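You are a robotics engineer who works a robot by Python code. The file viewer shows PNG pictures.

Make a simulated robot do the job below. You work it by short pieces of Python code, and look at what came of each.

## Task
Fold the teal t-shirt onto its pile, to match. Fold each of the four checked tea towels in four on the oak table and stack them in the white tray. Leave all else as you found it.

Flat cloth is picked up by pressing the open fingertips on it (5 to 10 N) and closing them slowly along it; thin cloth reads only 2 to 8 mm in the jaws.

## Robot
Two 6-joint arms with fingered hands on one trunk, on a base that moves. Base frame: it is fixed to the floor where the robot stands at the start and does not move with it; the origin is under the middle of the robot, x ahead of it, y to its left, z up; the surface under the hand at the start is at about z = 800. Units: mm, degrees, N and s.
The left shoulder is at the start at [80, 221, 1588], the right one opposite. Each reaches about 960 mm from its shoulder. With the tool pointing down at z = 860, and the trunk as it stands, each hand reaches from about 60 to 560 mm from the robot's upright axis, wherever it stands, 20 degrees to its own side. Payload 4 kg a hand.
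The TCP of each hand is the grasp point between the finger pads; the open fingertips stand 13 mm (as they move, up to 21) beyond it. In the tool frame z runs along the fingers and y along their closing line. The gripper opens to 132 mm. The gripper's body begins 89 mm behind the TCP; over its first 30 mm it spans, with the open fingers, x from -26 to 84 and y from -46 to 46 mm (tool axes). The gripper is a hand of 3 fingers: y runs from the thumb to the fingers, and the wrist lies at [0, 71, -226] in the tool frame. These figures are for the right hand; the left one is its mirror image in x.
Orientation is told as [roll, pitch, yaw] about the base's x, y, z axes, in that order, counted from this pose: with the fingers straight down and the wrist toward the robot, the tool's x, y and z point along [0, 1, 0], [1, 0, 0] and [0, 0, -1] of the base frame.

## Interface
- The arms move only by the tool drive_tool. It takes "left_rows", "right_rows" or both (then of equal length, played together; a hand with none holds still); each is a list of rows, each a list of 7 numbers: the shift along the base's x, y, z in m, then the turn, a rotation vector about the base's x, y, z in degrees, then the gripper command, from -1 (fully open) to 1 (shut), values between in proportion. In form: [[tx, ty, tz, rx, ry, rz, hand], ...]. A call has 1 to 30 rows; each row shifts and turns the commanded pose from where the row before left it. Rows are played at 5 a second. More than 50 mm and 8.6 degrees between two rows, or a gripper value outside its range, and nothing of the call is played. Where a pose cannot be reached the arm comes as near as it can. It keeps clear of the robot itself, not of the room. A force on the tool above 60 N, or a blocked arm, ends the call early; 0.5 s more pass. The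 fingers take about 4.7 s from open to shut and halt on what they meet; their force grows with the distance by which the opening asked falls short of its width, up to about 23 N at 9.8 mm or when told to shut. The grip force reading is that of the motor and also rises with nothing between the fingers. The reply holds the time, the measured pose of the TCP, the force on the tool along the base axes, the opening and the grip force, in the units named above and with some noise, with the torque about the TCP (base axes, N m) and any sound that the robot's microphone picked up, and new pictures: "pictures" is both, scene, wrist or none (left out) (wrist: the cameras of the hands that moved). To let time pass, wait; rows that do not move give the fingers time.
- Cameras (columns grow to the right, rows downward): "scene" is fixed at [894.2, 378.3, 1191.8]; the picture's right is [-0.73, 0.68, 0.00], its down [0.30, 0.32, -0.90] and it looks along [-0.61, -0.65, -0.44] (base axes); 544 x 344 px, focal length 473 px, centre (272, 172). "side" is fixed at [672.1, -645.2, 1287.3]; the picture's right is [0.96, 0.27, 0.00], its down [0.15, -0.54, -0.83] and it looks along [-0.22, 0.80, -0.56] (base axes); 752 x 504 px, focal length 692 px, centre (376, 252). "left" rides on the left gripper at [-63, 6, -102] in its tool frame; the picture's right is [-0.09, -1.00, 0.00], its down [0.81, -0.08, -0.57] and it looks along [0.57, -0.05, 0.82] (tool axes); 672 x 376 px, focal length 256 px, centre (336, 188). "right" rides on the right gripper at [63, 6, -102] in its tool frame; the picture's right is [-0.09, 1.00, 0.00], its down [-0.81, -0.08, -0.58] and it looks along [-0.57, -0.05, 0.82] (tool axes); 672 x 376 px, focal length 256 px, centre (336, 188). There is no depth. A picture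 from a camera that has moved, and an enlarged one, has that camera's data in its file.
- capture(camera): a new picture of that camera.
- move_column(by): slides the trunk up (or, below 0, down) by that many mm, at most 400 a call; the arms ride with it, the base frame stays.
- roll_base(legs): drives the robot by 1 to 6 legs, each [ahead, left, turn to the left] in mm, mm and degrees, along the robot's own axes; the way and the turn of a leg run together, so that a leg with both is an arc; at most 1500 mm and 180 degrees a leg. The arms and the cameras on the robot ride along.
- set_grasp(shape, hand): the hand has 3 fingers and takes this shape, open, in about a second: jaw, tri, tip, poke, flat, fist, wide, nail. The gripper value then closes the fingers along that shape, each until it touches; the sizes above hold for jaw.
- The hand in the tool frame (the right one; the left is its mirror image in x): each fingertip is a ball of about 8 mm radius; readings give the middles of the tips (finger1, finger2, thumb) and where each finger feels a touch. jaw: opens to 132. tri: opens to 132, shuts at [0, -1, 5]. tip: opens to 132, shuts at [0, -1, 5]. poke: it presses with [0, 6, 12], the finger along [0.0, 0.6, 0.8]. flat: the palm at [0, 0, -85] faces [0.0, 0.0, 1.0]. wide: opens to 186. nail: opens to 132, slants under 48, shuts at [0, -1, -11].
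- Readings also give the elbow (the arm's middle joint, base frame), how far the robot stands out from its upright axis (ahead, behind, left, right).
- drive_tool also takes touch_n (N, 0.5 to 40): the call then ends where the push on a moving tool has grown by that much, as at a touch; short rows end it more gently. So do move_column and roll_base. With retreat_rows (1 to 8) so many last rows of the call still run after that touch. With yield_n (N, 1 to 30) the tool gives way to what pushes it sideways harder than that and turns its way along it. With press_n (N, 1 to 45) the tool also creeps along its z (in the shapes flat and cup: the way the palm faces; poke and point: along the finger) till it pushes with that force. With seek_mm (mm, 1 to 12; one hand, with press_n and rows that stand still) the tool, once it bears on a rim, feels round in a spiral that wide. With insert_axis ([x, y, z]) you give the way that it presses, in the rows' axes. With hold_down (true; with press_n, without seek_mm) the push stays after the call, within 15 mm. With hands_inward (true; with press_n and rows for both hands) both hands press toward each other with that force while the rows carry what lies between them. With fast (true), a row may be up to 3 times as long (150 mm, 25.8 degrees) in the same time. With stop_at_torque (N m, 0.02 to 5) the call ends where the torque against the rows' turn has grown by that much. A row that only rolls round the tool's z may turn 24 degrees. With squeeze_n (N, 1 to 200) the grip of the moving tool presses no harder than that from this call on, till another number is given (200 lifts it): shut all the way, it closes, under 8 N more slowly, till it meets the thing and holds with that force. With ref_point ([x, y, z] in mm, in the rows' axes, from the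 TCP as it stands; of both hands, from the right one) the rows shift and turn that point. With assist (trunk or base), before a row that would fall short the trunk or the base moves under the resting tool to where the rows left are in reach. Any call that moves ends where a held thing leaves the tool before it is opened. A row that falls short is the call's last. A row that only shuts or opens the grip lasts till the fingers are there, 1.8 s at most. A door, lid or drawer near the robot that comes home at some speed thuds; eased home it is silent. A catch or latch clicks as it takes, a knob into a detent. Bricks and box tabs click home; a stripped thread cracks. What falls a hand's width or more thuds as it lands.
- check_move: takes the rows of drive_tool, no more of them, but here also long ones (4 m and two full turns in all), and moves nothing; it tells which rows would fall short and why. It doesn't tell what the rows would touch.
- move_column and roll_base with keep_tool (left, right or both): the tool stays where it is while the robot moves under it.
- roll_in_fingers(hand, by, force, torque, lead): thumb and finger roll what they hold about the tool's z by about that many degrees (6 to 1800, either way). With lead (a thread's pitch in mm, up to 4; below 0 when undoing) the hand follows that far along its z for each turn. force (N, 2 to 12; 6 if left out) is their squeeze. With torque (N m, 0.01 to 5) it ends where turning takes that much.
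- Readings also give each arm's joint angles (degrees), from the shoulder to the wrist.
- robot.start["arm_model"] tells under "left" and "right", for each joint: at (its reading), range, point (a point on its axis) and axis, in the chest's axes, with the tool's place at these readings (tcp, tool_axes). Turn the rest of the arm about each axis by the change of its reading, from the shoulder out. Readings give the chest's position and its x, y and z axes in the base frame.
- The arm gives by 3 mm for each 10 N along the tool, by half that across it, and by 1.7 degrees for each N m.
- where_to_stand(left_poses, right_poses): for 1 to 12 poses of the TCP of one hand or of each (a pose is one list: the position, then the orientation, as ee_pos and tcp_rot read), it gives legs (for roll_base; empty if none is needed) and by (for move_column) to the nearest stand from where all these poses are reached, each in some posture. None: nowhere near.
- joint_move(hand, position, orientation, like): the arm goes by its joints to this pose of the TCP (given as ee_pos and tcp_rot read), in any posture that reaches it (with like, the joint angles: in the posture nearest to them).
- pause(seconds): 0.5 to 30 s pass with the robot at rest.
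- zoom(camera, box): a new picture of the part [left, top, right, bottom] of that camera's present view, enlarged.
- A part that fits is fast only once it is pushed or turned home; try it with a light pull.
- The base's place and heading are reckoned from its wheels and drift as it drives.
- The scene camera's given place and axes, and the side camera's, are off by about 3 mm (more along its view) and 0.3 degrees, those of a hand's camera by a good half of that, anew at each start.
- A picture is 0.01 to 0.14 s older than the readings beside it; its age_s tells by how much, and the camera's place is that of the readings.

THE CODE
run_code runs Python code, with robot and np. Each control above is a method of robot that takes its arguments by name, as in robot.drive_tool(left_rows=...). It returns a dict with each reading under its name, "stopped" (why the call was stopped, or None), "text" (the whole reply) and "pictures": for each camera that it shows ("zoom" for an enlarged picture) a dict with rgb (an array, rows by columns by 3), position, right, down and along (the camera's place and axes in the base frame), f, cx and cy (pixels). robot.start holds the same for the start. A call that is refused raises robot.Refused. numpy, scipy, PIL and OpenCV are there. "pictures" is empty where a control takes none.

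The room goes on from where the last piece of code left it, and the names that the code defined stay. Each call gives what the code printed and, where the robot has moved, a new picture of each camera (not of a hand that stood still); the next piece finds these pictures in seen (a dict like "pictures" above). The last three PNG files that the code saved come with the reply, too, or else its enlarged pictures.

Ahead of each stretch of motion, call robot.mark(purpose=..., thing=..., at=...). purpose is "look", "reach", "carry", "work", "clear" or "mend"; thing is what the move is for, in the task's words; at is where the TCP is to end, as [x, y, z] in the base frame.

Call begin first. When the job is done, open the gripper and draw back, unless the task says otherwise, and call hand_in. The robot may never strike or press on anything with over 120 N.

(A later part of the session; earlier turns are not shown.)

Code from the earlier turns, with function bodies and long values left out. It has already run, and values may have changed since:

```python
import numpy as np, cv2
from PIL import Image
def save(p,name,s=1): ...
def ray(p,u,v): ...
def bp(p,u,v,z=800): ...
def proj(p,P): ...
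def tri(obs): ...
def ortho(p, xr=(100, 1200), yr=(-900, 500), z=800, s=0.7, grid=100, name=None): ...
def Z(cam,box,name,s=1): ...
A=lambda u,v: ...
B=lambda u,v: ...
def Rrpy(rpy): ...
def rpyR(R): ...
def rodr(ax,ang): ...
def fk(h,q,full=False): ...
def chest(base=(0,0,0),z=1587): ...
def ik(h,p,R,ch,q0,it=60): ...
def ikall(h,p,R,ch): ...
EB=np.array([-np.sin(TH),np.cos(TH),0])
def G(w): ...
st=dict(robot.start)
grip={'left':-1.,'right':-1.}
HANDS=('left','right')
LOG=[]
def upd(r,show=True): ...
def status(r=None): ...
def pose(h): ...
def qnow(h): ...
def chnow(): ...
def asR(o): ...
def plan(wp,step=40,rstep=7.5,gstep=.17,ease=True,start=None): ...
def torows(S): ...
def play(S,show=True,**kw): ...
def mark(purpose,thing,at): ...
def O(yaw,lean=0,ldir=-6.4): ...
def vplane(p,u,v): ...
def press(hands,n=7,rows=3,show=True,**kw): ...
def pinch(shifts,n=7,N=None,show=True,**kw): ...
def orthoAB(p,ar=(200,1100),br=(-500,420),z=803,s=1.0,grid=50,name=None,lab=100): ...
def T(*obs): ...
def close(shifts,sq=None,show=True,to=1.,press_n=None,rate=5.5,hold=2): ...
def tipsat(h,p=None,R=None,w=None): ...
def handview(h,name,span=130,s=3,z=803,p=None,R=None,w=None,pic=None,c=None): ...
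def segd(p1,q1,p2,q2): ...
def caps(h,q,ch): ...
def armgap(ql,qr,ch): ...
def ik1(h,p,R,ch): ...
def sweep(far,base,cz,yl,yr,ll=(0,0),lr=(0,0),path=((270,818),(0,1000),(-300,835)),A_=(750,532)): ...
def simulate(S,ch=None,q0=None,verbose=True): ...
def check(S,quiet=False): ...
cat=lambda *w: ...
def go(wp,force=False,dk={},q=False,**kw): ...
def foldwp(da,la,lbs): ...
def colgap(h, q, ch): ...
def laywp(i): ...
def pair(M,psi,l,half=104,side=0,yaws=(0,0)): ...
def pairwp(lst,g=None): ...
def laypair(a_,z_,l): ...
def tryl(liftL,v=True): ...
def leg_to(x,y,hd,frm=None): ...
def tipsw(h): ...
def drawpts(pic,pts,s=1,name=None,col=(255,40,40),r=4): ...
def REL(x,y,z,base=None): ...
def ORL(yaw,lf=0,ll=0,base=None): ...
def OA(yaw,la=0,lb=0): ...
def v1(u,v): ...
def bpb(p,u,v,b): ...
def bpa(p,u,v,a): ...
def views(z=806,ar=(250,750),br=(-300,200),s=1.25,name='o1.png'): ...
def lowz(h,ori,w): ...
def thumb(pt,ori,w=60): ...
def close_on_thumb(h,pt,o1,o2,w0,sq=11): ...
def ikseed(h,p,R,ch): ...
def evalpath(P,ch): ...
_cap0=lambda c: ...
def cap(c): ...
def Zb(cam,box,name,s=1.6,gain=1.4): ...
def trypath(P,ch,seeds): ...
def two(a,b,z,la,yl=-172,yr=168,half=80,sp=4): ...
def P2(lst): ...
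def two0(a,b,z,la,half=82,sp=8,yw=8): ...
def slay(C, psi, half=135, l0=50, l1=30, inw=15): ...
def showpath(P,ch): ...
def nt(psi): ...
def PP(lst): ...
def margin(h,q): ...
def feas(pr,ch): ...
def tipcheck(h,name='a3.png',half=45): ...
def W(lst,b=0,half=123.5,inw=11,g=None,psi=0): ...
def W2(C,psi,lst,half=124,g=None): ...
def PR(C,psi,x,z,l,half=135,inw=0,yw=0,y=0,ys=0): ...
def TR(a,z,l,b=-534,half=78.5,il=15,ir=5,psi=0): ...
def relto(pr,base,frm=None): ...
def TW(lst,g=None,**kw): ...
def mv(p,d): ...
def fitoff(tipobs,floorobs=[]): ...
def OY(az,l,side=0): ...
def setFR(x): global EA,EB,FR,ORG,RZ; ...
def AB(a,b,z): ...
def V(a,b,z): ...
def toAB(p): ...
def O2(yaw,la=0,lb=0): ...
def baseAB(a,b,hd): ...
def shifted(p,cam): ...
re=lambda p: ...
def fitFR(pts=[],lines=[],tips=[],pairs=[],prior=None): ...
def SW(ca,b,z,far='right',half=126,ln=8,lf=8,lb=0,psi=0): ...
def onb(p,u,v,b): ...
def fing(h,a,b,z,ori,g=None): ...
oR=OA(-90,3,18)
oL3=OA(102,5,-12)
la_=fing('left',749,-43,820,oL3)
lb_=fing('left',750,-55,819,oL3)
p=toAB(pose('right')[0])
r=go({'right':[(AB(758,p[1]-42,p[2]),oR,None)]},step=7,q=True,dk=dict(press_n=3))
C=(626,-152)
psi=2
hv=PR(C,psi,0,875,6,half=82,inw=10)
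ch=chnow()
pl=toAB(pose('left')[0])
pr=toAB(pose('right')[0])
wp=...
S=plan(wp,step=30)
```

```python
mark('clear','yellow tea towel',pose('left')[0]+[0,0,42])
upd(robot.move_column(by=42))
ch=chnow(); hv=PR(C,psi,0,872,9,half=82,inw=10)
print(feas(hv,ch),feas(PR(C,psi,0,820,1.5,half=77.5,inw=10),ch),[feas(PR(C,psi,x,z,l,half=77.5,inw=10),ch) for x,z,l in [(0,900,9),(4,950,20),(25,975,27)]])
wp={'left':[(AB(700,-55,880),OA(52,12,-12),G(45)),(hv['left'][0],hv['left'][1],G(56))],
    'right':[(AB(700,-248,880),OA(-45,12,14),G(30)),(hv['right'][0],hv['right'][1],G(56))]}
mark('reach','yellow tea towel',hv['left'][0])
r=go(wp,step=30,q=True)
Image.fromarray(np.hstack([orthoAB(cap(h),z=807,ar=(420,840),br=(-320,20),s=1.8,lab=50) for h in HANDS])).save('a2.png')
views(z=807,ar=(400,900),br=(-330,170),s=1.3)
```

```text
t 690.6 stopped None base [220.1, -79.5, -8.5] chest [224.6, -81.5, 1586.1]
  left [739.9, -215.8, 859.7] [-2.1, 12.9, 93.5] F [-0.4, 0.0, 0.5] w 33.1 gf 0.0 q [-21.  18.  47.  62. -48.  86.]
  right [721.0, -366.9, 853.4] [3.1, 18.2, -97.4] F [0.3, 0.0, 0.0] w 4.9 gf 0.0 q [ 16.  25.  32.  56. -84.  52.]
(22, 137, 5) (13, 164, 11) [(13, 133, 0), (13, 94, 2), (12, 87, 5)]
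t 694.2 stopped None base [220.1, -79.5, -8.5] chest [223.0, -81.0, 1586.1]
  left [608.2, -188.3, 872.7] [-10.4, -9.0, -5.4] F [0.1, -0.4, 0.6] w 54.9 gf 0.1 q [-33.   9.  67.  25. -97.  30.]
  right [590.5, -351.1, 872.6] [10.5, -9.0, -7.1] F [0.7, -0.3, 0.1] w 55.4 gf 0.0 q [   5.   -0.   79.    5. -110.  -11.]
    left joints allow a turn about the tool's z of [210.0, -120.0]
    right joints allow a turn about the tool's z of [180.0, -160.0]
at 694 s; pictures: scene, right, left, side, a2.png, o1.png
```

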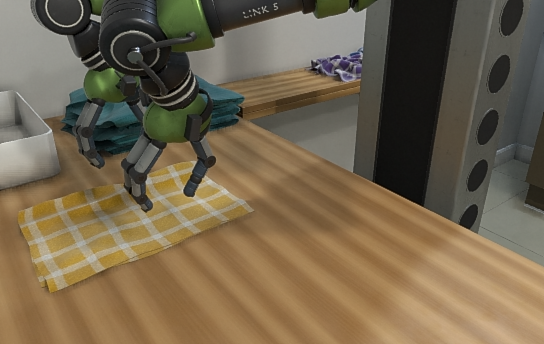

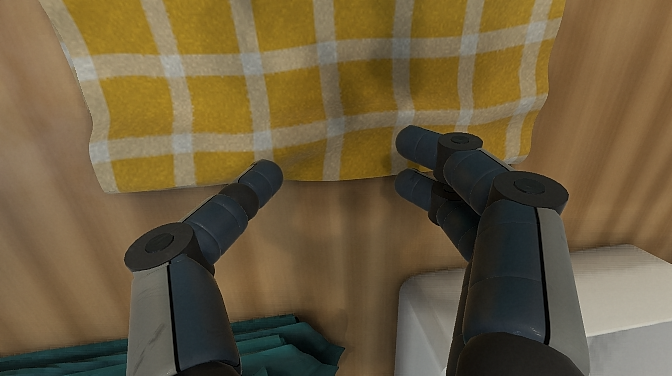

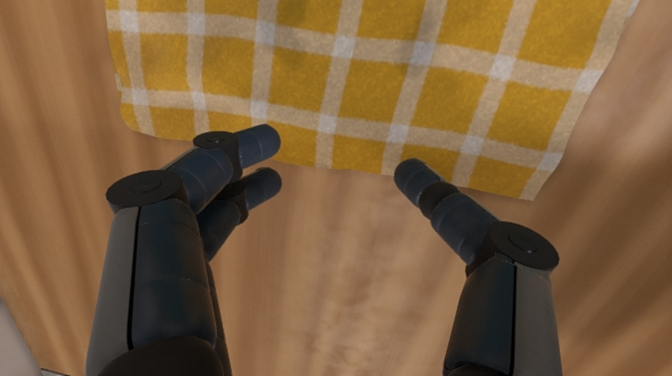

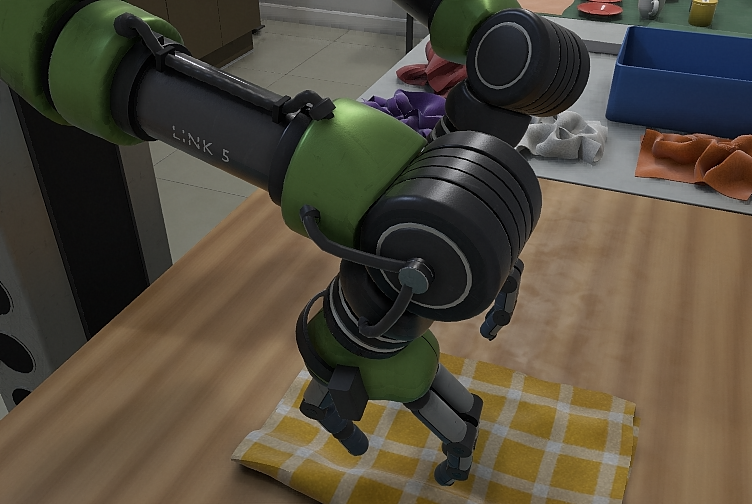

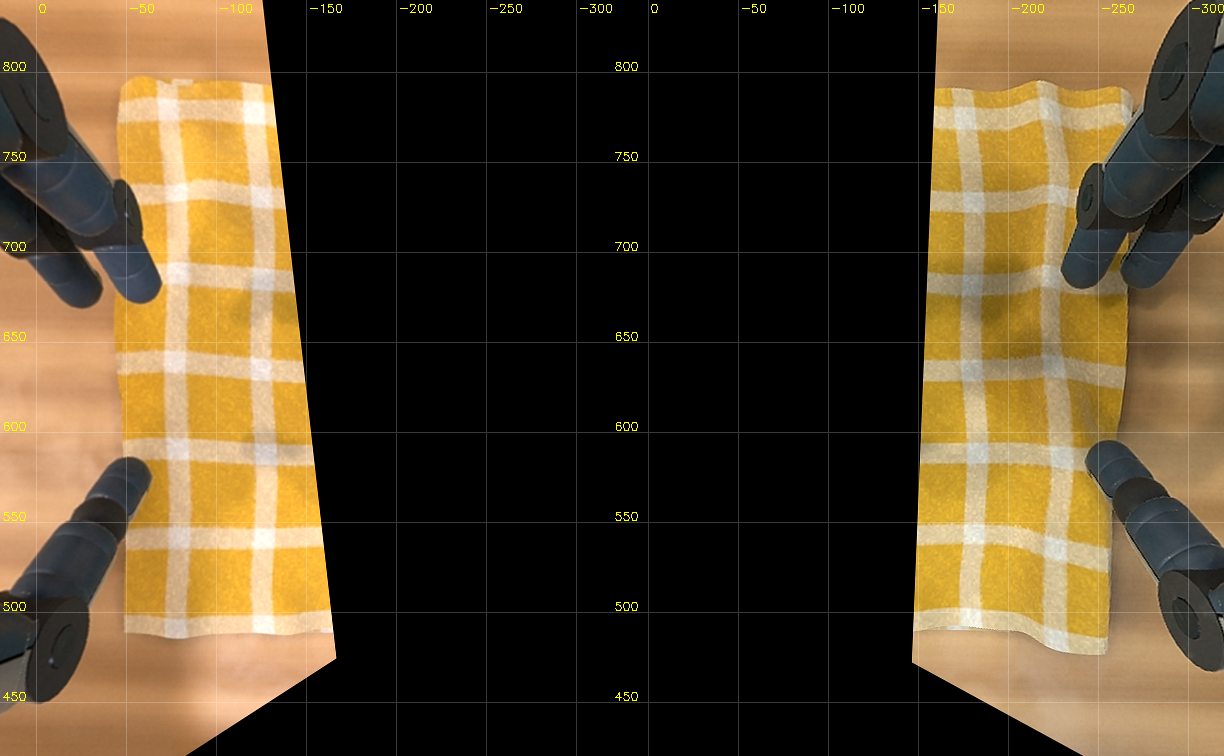

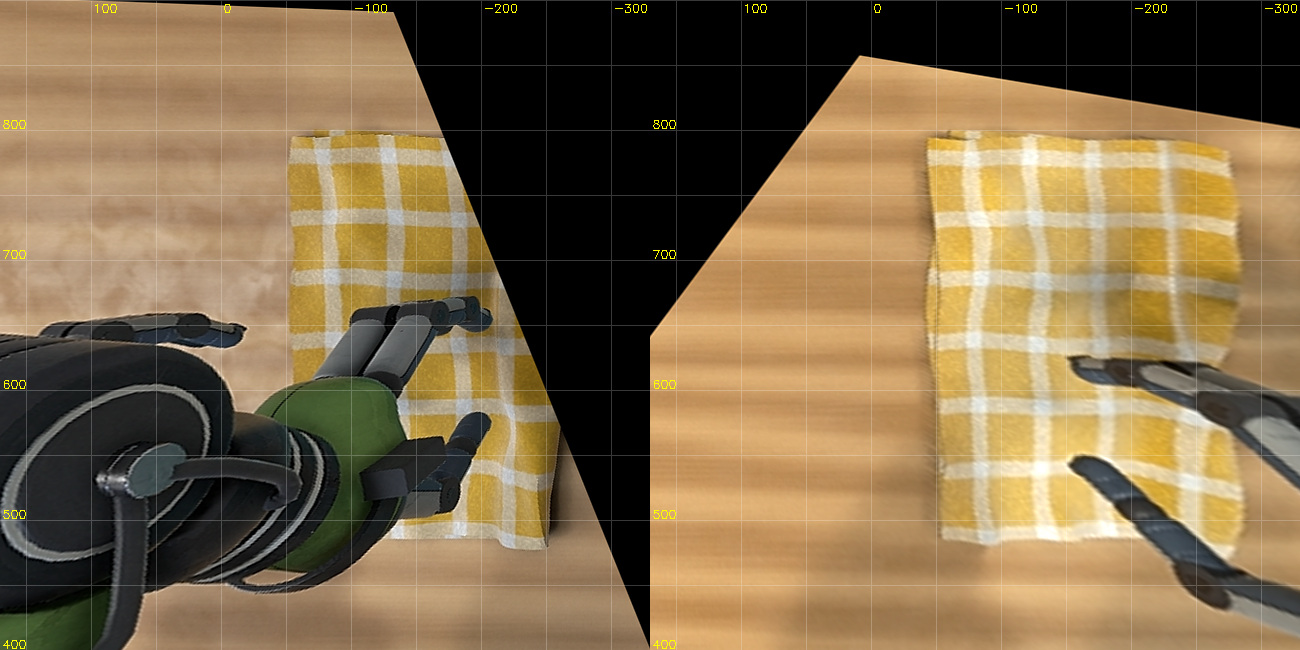

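```python
C=(640,-156); psi=-1
w=W2(C,psi,[(0,842,3,10),(0,820,1.5,10)],half=77.5,g=G(60))
mark('reach','yellow tea towel',w['left'][-1][0])
r=go(w,step=18,q=True)
if r and not r['stopped']:
    press(HANDS,7,rows=4)
    close({'left':[0,0,0],'right':[0,0,0]},sq=12,press_n=7)
Image.fromarray(np.hstack([cap('left')['rgb'],cap('right')['rgb']])).save('a2.png')
views(z=807,ar=(400,900),br=(-330,170),s=1.3)
```

```text
t 695.7 stopped None base [220.1, -79.5, -8.5] chest [223.8, -81.5, 1586.0]
  left [626.0, -199.8, 819.3] [-9.9, -1.7, -9.3] F [-0.4, -0.1, 0.6] w 59.0 gf 0.0 q [-31.  29.  26.  25. -86.  17.]
  right [601.2, -352.6, 820.0] [10.0, -1.6, -9.6] F [0.0, -0.2, 0.6] w 59.0 gf 0.1 q [   5.   10.   55.    6. -104.   -8.]
    left joints allow a turn about the tool's z of [200.0, -130.0]
    right joints allow a turn about the tool's z of [180.0, -170.0]
t 697.1 stopped None base [220.1, -79.5, -8.5] chest [222.5, -80.8, 1586.3]
  left [626.4, -200.6, 816.7] [-9.9, -1.8, -9.4] F [0.0, 0.1, 4.6] w 59.2 gf 0.1 q [-31.  31.  20.  25. -83.  16.]
  right [601.7, -352.0, 816.6] [9.9, -1.6, -9.6] F [-0.3, -0.6, 8.8] w 59.6 gf 0.1 q [   5.   11.   53.    6. -103.   -8.]
    left_mean force [-0.02, 0.26, 2.76]
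    left hand out of reach, approached as far as the arm can row 3 (row 3: the arm is stretched; short by 0.0 mm and 0.0 degrees)
    right_mean force [0.16, -0.95, 3.96]
    left joints allow a turn about the tool's z of [0.0, -130.0]
    right joints allow a turn about the tool's z of [180.0, -160.0]
t 699.4 stopped None base [220.0, -79.5, -8.5] chest [222.2, -80.7, 1586.1]
  left [626.0, -200.5, 816.6] [-9.9, -1.7, -9.4] F [0.5, 0.1, 7.5] w 50.0 gf 0.0 q [-31.  32.  19.  25. -83.  16.]
  right [601.4, -351.7, 816.4] [9.9, -1.8, -9.6] F [-0.8, -0.1, 5.6] w 50.8 gf 0.1 q [   5.   11.   53.    6. -103.   -8.]
    left_mean force [0.84, 0.5, 7.29]
    left hand out of reach, approached as far as the arm can row 2 (row 2: the arm is stretched; short by 0.0 mm and 0.0 degrees)
    right_mean force [0.57, 0.0, 8.03]
    left joints allow a turn about the tool's z of [0.0, -130.0]
    right joints allow a turn about the tool's z of [180.0, -160.0]
  tips left [[-12.4, 33.3, 4.4], [11.9, 33.4, 4.6], [-0.1, -35.3, 3.7]]
  tips right [[12.1, 32.1, 5.0], [-12.0, 31.9, 4.4], [0.1, -35.0, 4.5]]
at 700 s; pictures: scene, right, left, side, a2.png, o1.png
```

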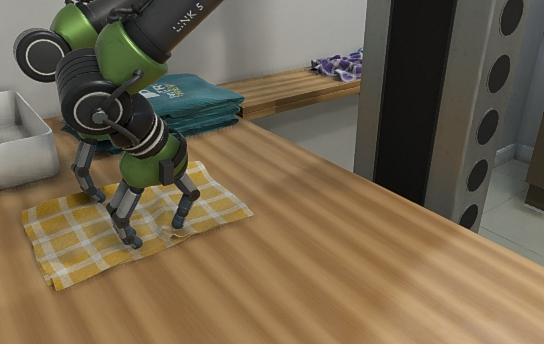

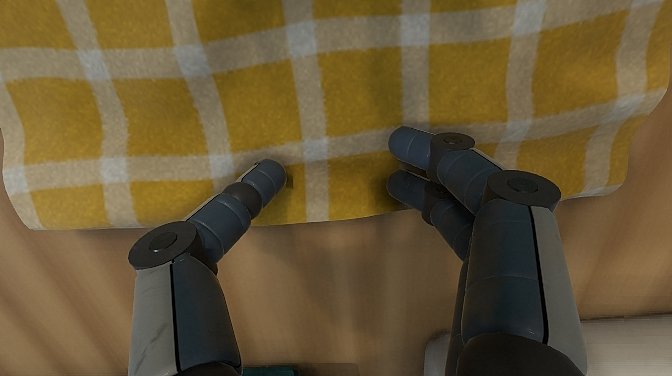

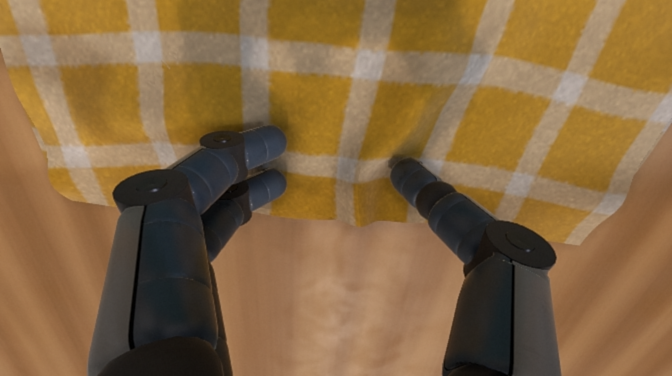

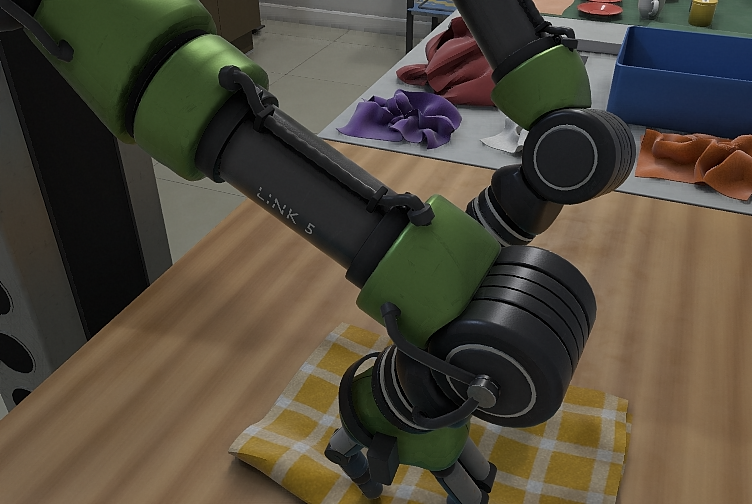

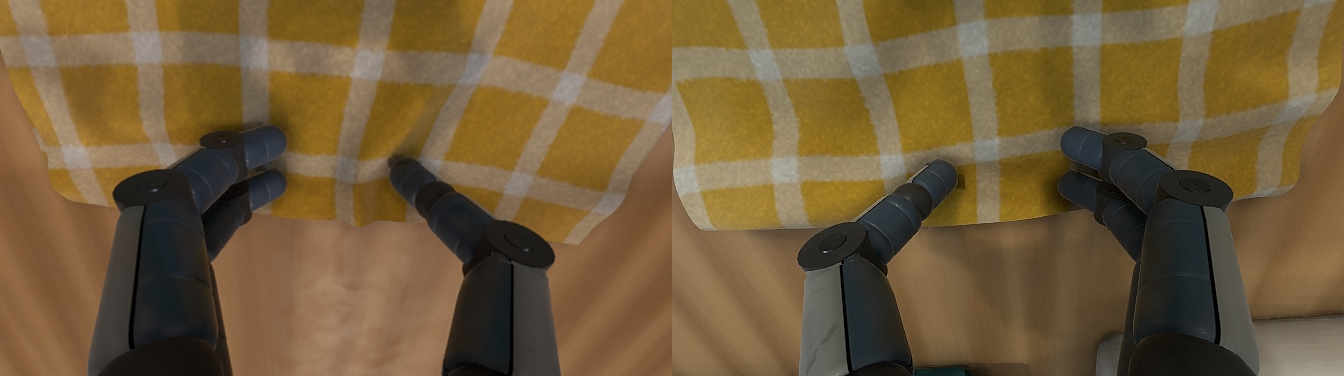

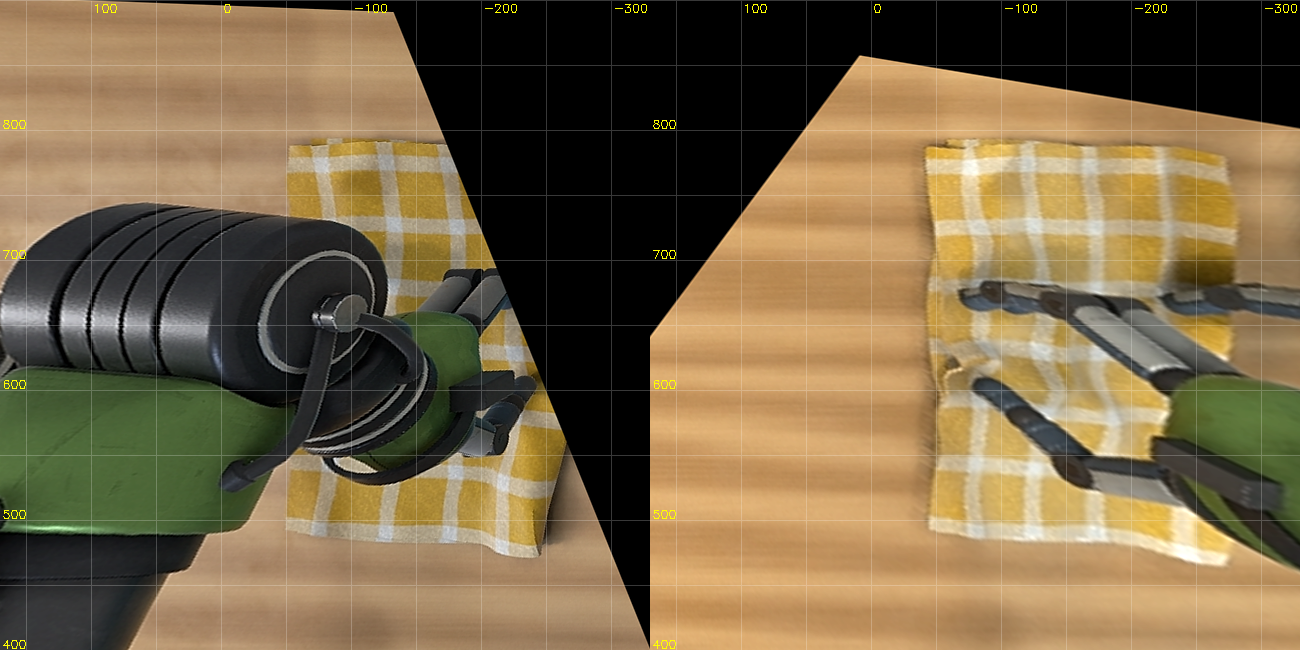

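```python
for h in HANDS: grip[h]=G(st[h+'_gripper_width'])
print({k:v for k,v in st.items() if 'touch' in k})
r=upd(robot.move_column(by=-25,keep_tool='both'))
print({k:v for k,v in r.items() if 'touch' in k})
for h in HANDS: print(h,[toAB(t).round(1) for t in tipsat(h)])
Image.fromarray(np.hstack([handview(h,None,span=170,s=2,z=807) for h in HANDS])).save('a2.png')
```

```text
{'left_touch': [None, None, [5.1, -48.6, 13.5]], 'right_touch': [None, None, [-5.2, -51.9, 13.4]]}
t 702.8 stopped None base [220.1, -79.5, -8.5] chest [222.5, -80.8, 1561.5]
  left [626.9, -200.8, 816.4] [-9.8, -1.8, -9.4] F [-1.0, 0.3, 7.0] w 49.3 gf 0.1 q [-31.  24.  39.  25. -93.  21.]
  right [602.3, -351.7, 816.5] [9.9, -1.9, -9.5] F [0.9, -0.2, 4.4] w 45.7 gf 0.6 q [   5.    8.   61.    6. -108.   -7.]
{}
left [array([675.8, -69.1, 810.5]), array([675.2, -92.7, 814.6]), array([608.7, -79.4, 811.4])]
right [array([ 671.3, -220.3,  814.7]), array([ 670.9, -243.9,  810.6]), array([ 607.9, -230.9,  811.5])]
at 703 s; pictures: scene, right, side, a2.png
```

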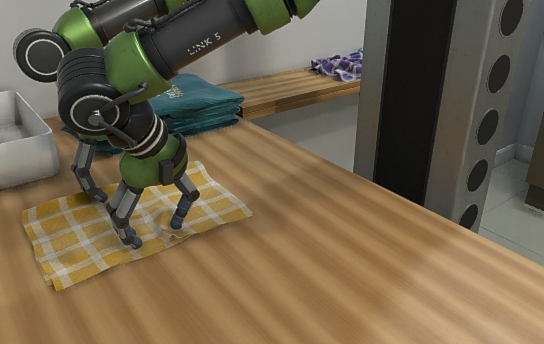

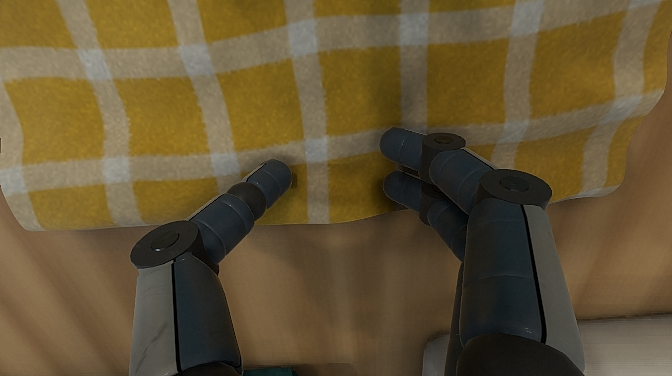

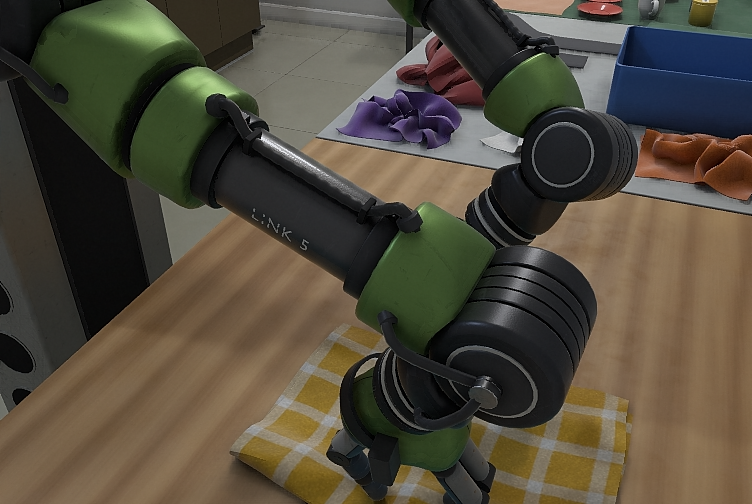

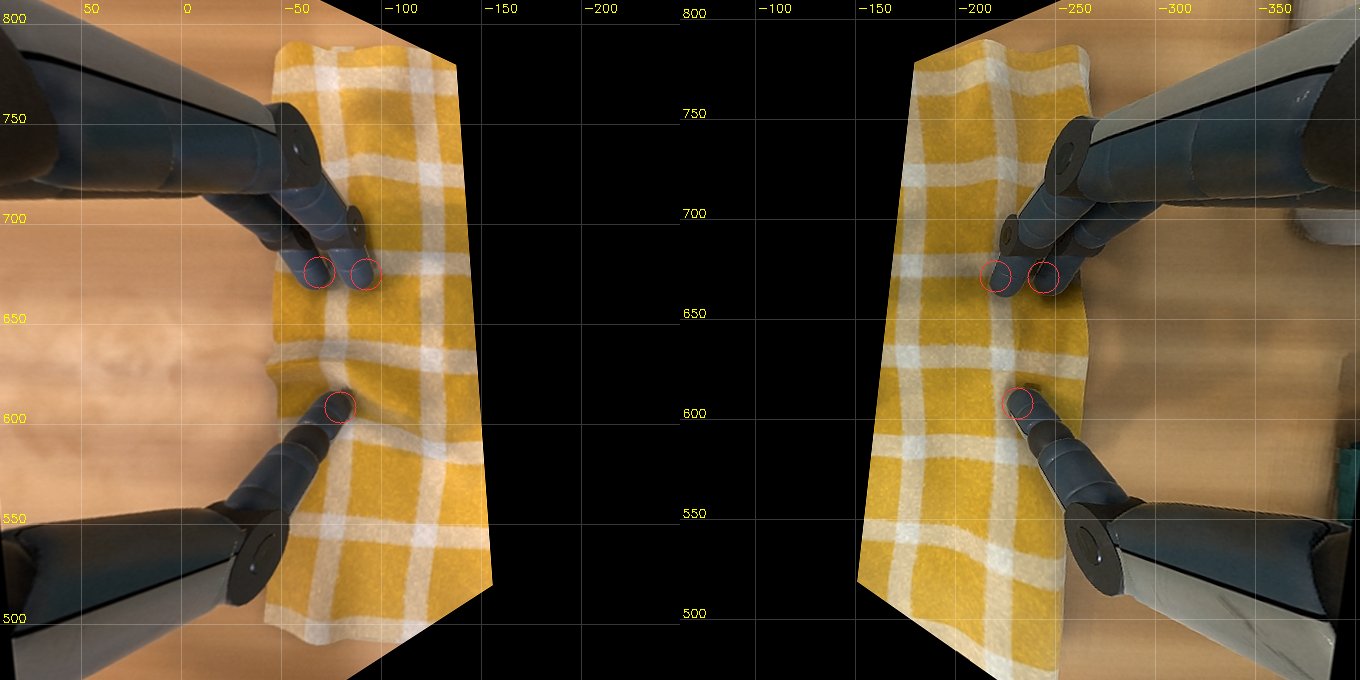

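```python
for L in LOG[-5:]:
    print({k:v for k,v in L.items() if ('torque' in k or 'force' in k) and 'grasp' not in k})
print(r['text'])
```

```text
{'left_force': [0.1, -0.4, 0.6], 'right_force': [0.7, -0.3, 0.1]}
{'left_force': [-0.4, -0.1, 0.6], 'right_force': [0.0, -0.2, 0.6]}
{'left_force': [0.0, 0.1, 4.6], 'left_mean force': [-0.02, 0.26, 2.76], 'right_force': [-0.3, -0.6, 8.8], 'right_mean force': [0.16, -0.95, 3.96]}
{'left_force': [0.5, 0.1, 7.5], 'left_mean force': [0.84, 0.5, 7.29], 'right_force': [-0.8, -0.1, 5.6], 'right_mean force': [0.57, 0.0, 8.03]}
{'left_force': [-1.0, 0.3, 7.0], 'right_force': [0.9, -0.2, 4.4]}
t: 702.8
left_ee_pos: [626.9, -200.8, 816.4]
left_tcp_rot: [-9.8, -1.8, -9.4]
left_force: [-1.0, 0.3, 7.0]
left_moment: [0.07, -0.2, 0.04]
left_gripper_width: 49.3
left_grasp_force: 0.1
left_shape: jaw
left_fingertips: [[-12.4, 33.3, 4.4], [11.9, 33.4, 4.6], [0.3, -32.8, 4.0]]
left_joint angles: [-31.2, 23.6, 0.0, 38.9, 25.1, -93.3, 20.9]
left_elbow: [474.0, 10.0, 1233.0]
right_ee_pos: [602.3, -351.7, 816.5]
right_tcp_rot: [9.9, -1.9, -9.5]
right_force: [0.9, -0.2, 4.4]
right_moment: [-0.08, -0.09, 0.04]
right_gripper_width: 45.7
right_grasp_force: 0.6
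right_shape: jaw
right_fingertips: [[11.1, 28.8, 5.6], [-12.0, 30.0, 4.6], [0.0, -31.7, 2.8]]
right_joint angles: [4.6, 8.4, 0.0, 61.3, 5.7, -108.4, -7.3]
right_elbow: [357.0, -330.0, 1196.0]
trunk travel left (down, up): [-814.0, 26.0]
robot x, y, heading: [220.1, -79.5, -8.5]
stands out: [550.0, 290.0, 320.0, 300.0]
chest position: [222.5, -80.8, 1561.5]
chest axes: [[0.9894, -0.1454, -0.0016], [0.1454, 0.9894, 0.0006], [0.0015, -0.0008, 1.0]]
at 703 s; pictures: none, as the robot has not moved
```

```python
pR=toAB(pose('right')[0]); oR=PR(C,psi,0,820,3.4,half=77.5,inw=10)['right'][1]
mark('reach','yellow tea towel',AB(634,pR[1],816))
r=go({'right':[(AB(pR[0]-1,pR[1],822),oR,G(48)),(AB(634,pR[1],822),oR,G(62)),(AB(634,pR[1],819),oR,G(62))]},step=10,q=True)
r=press(['right'],7,rows=4); print(r['right_moment'],r['left_moment'])
g0=grip['right']
r=robot.drive_tool(right_rows=[[0,0,0,0,0,0,G(x)] for x in (57,52,48,48)],press_n=7,squeeze_n=12); upd(r); grip['right']=G(48); print(r['right_moment'])
Image.fromarray(np.hstack([handview(h,None,span=170,s=2,z=807) for h in HANDS])).save('a2.png')
```

```text
t 704.1 stopped None base [220.1, -79.5, -8.5] chest [222.6, -80.9, 1561.6]
  left [627.0, -200.8, 816.8] [-9.8, -1.6, -9.4] F [-0.3, 0.3, 7.7] w 48.4 gf 0.0 q [-31.  24.  39.  25. -94.  21.]
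  right [595.4, -350.7, 817.8] [9.9, -3.0, -9.5] F [0.9, -0.1, 1.2] w 60.1 gf 0.1 q [   5.    6.   65.    6. -108.   -7.]
    right joints allow a turn about the tool's z of [180.0, -170.0]
t 705.2 stopped None base [220.1, -79.5, -8.5] chest [222.1, -80.6, 1561.6]
  left [626.9, -200.7, 816.9] [-9.8, -1.7, -9.4] F [-0.4, 0.2, 7.7] w 48.6 gf 0.0 q [-31.  24.  39.  25. -93.  21.]
  right [596.4, -350.8, 817.4] [9.9, -2.6, -9.5] F [1.2, -0.7, 7.8] w 60.8 gf 0.0 q [   5.    7.   64.    6. -108.   -7.]
    left_mean force [-0.44, 0.24, 7.83]
    right_mean force [1.11, -0.54, 4.82]
    right joints allow a turn about the tool's z of [180.0, -170.0]
[0.09, 0.46, 0.07] [0.05, -0.19, 0.03]
t 708.1 stopped None base [220.1, -79.5, -8.5] chest [222.1, -80.5, 1561.6]
  left [626.7, -200.7, 816.8] [-9.8, -1.6, -9.4] F [-0.6, -0.3, 8.0] w 48.4 gf 0.1 q [-31.  24.  39.  25. -93.  21.]
  right [597.0, -350.4, 817.4] [9.8, -2.8, -9.5] F [2.2, -1.5, 9.3] w 48.8 gf 0.0 q [   5.    7.   64.    6. -108.   -7.]
    left_mean force [-0.49, -0.05, 7.13]
    right_mean force [1.11, -0.81, 7.04]
    right_touch [None, None, [-5.2, -37.7, 14.3]]
    right joints allow a turn about the tool's z of [180.0, -170.0]
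[0.18, 0.36, 0.05]
at 708 s; pictures: scene, right, side, a2.png
```

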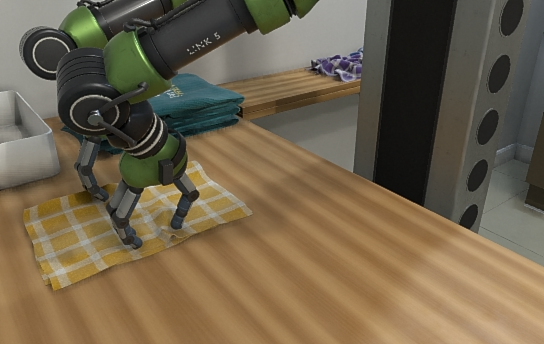

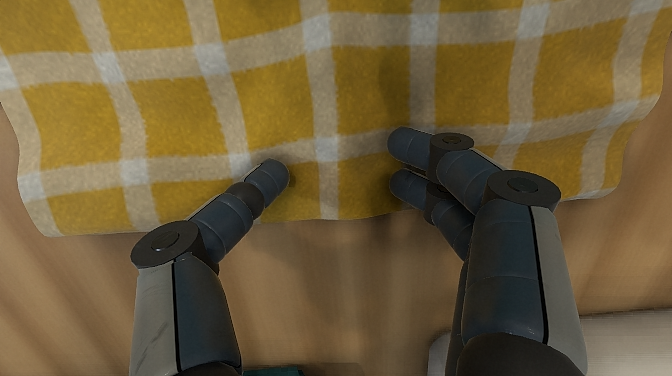

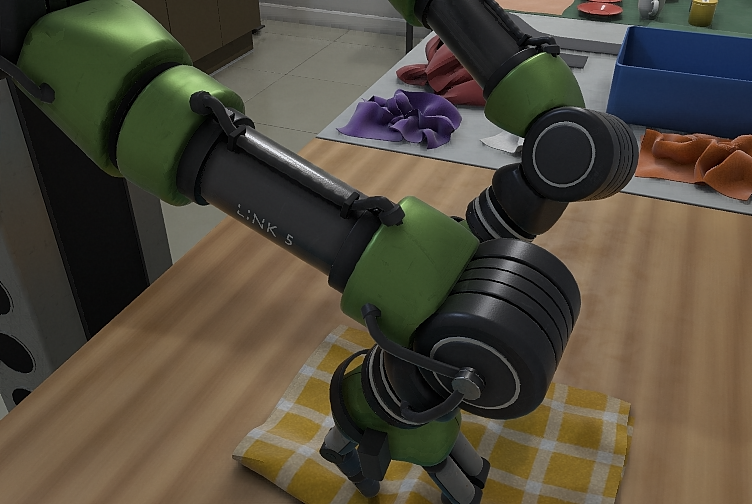

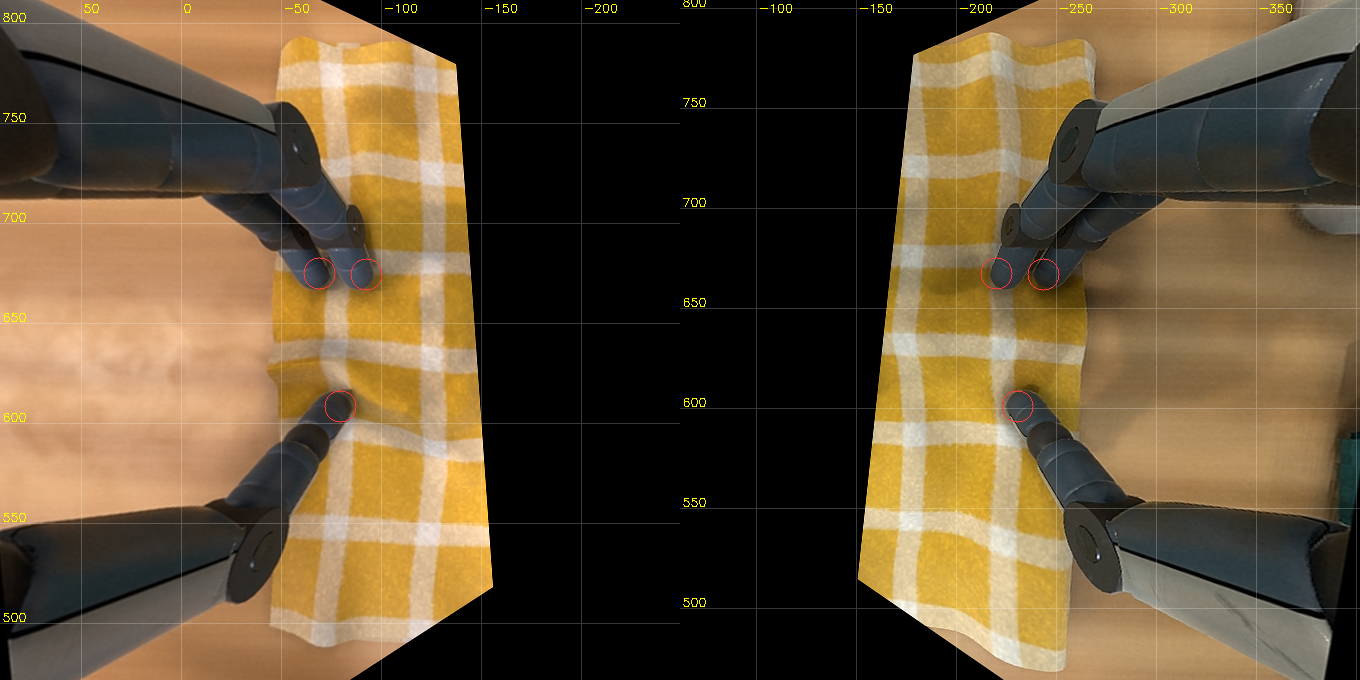

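```python
rv=lambda d: list(map(float,EB*d))   # + about b: fingertips (far side) go down
rowsR=[[0,0,0]+rv(.9)+[G(48)],[0,0,0,0,0,0,G(48)]]+[[0,0,0,0,0,0,G(x)] for x in (43,38,33,33)]
rowsL=[[0,0,0]+rv(-.25)+[G(48)],[0,0,0,0,0,0,G(48)]]+[[0,0,0,0,0,0,G(x)] for x in (43,38,33,33)]
r=robot.drive_tool(left_rows=rowsL,right_rows=rowsR,press_n=9,squeeze_n=12); upd(r); grip['right']=grip['left']=G(33); print(r['left_moment'],r['right_moment'])
Image.fromarray(np.hstack([handview(h,None,span=170,s=2,z=807) for h in HANDS])).save('a2.png')
```

```text
t 710.7 stopped None base [220.1, -79.5, -8.5] chest [221.4, -80.3, 1561.6]
  left [626.7, -201.4, 816.4] [-9.8, -1.8, -9.3] F [-0.3, -0.1, 11.9] w 32.9 gf 0.0 q [-31.  24.  38.  25. -93.  21.]
  right [597.3, -350.0, 816.3] [9.6, -2.2, -9.5] F [0.3, -0.7, 11.6] w 31.9 gf 0.0 q [   4.    7.   63.    6. -108.   -7.]
    left_mean force [0.35, -0.15, 8.6]
    right_mean force [1.3, -0.46, 8.36]
    right_touch [None, None, [-5.4, -26.0, 13.8]]
    left joints allow a turn about the tool's z of [200.0, -130.0]
    right joints allow a turn about the tool's z of [180.0, -170.0]
[0.06, -0.08, 0.05] [-0.02, 0.08, 0.0]
at 711 s; pictures: scene, right, left, side, a2.png
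```

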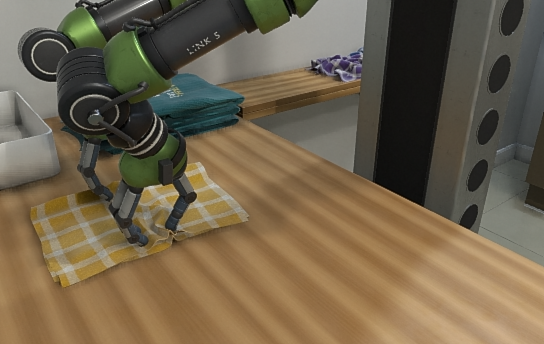

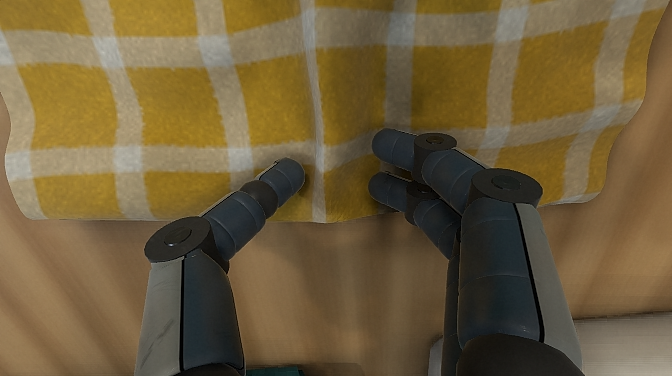

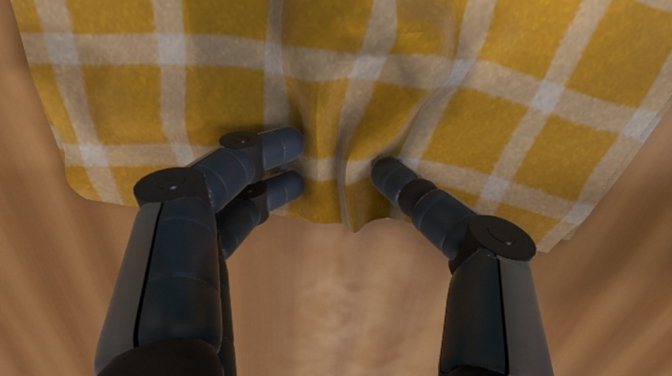

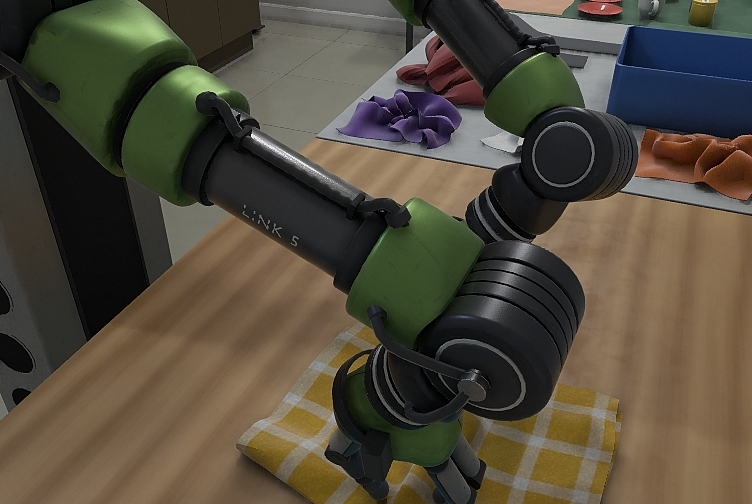

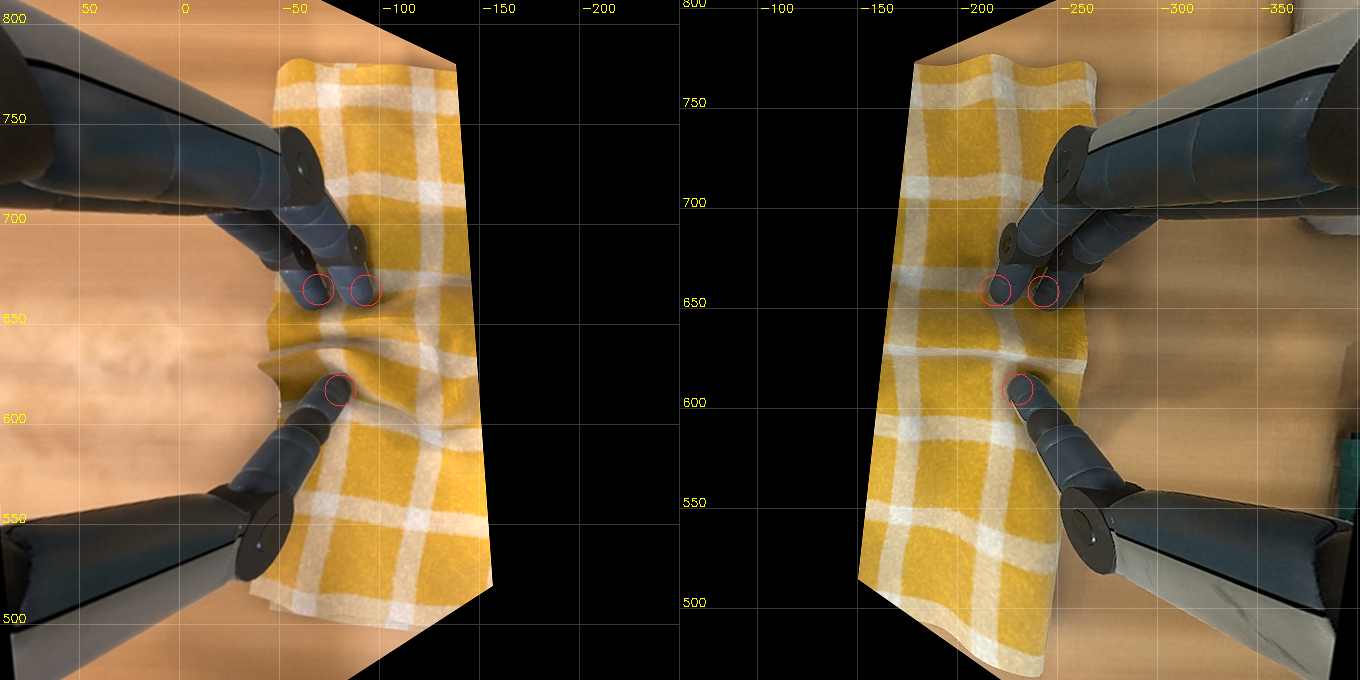

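```python
r=close({'left':[0,0,0],'right':[0,0,0]},sq=12,press_n=8); print(r['left_moment'],r['right_moment'])
Image.fromarray(np.hstack([cap('left')['rgb'],cap('right')['rgb']])).save('a2.png')
```

```text
t 714.2 stopped None base [220.1, -79.5, -8.5] chest [221.8, -80.1, 1561.6]
  left [627.2, -201.5, 815.1] [-9.7, -1.9, -9.4] F [0.8, 0.5, 9.8] w 14.0 gf 12.1 q [-31.  24.  38.  25. -93.  21.]
  right [597.2, -350.0, 814.7] [9.6, -2.2, -9.5] F [0.6, -0.2, 9.2] w 11.0 gf 11.9 q [   4.    7.   62.    6. -108.   -7.]
    left_mean force [0.34, -0.17, 7.41]
    right_mean force [1.11, -0.3, 7.38]
    left joints allow a turn about the tool's z of [200.0, -130.0]
    right joints allow a turn about the tool's z of [180.0, -170.0]
  tips left [[-12.0, 10.9, 4.1], [11.9, 10.1, 3.2], [0.5, -12.2, 2.0]]
  tips right [[11.6, 8.6, 3.9], [-11.6, 7.1, 1.9], [-0.2, -10.3, 2.4]]
[0.17, -0.13, 0.0] [-0.04, 0.09, 0.04]
at 714 s; pictures: scene, right, left, side, a2.png
```

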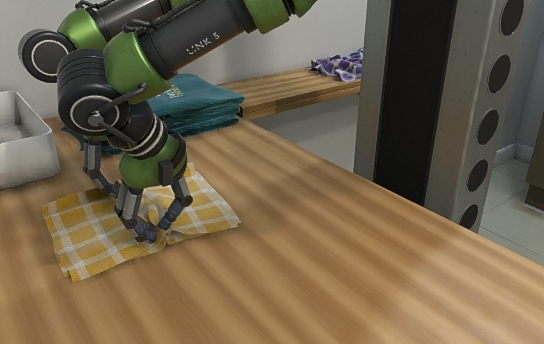

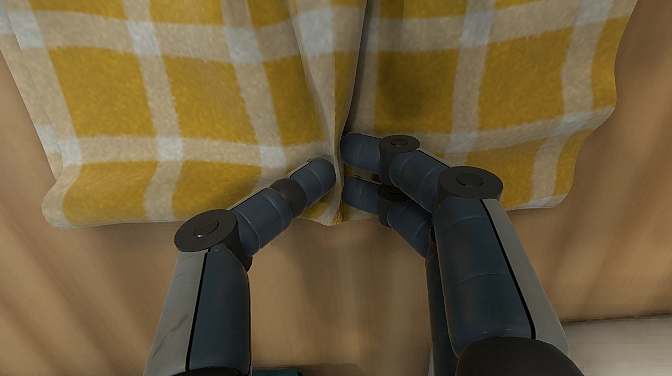

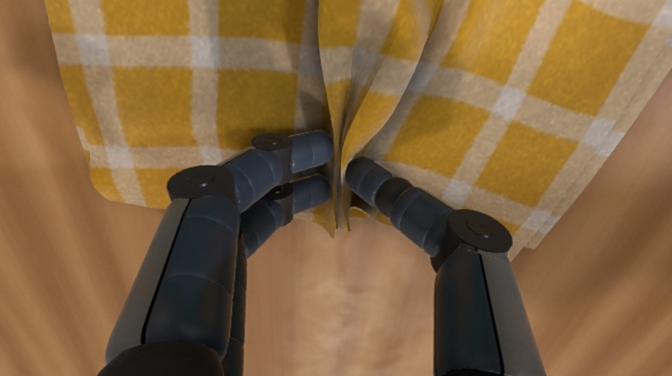

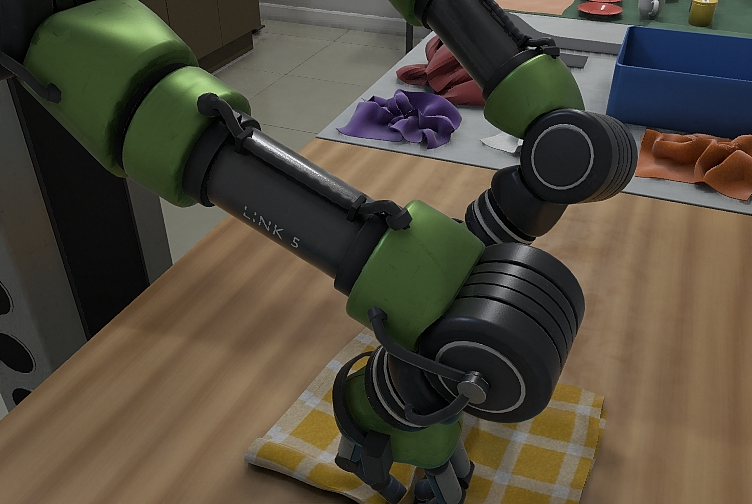

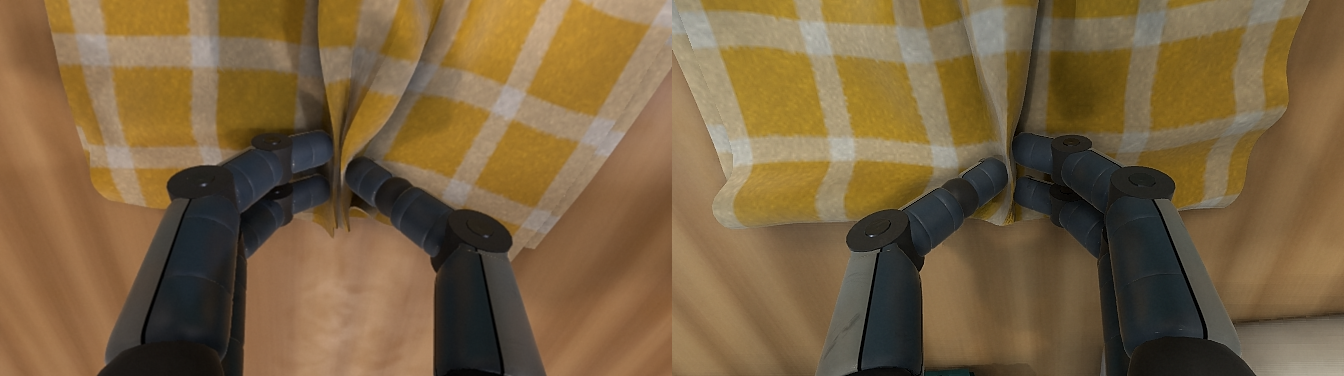

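```python
C=tuple((toAB(pose('left')[0])+toAB(pose('right')[0]))[:2]/2); print(C,toAB(pose('left')[0]),toAB(pose('right')[0]))
mark('work','yellow tea towel',PR(C,0,25,975,27,half=77,inw=10)['left'][0])
upd(robot.move_column(by=25))
r=go(W2(C,1,[(2,885,10,10)],half=76.5),step=20,q=True)
Image.fromarray(np.hstack([cap('left')['rgb'],cap('right')['rgb']])).save('a2.png')
z2=Zb('scene',[10,125,280,300],'a1.png',s=1.6,gain=1.1)
```

```text
(638.4514877772164, -155.70287622995195) [642.6 -80.1 815.1] [ 634.3 -231.3  814.7]
t 715.6 stopped None base [220.1, -79.5, -8.5] chest [223.6, -81.4, 1586.0]
  left [625.9, -200.6, 836.3] [-9.8, -1.6, -9.4] F [-0.8, -0.9, -0.6] w 11.2 gf 12.0 q [-31.  24.  37.  25. -92.  20.]
  right [596.5, -350.2, 835.9] [9.7, -2.1, -9.5] F [0.7, 0.4, -0.8] w 8.8 gf 12.4 q [   4.    7.   62.    6. -108.   -7.]
t 717.9 stopped None base [220.1, -79.5, -8.5] chest [223.0, -81.1, 1586.0]
  left [624.2, -200.2, 885.0] [-10.3, -9.7, -6.4] F [-0.3, 0.0, 0.5] w 11.0 gf 12.2 q [-33.  11.  66.  24. -98.  30.]
  right [604.5, -351.7, 885.6] [10.2, -9.9, -8.2] F [0.2, 0.4, -0.5] w 8.6 gf 11.5 q [   5.    0.   80.    6. -111.   -9.]
    left joints allow a turn about the tool's z of [210.0, -130.0]
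    right joints allow a turn about the tool's z of [180.0, -160.0]
at 718 s; pictures: scene, right, left, side, a2.png, a1.png
```

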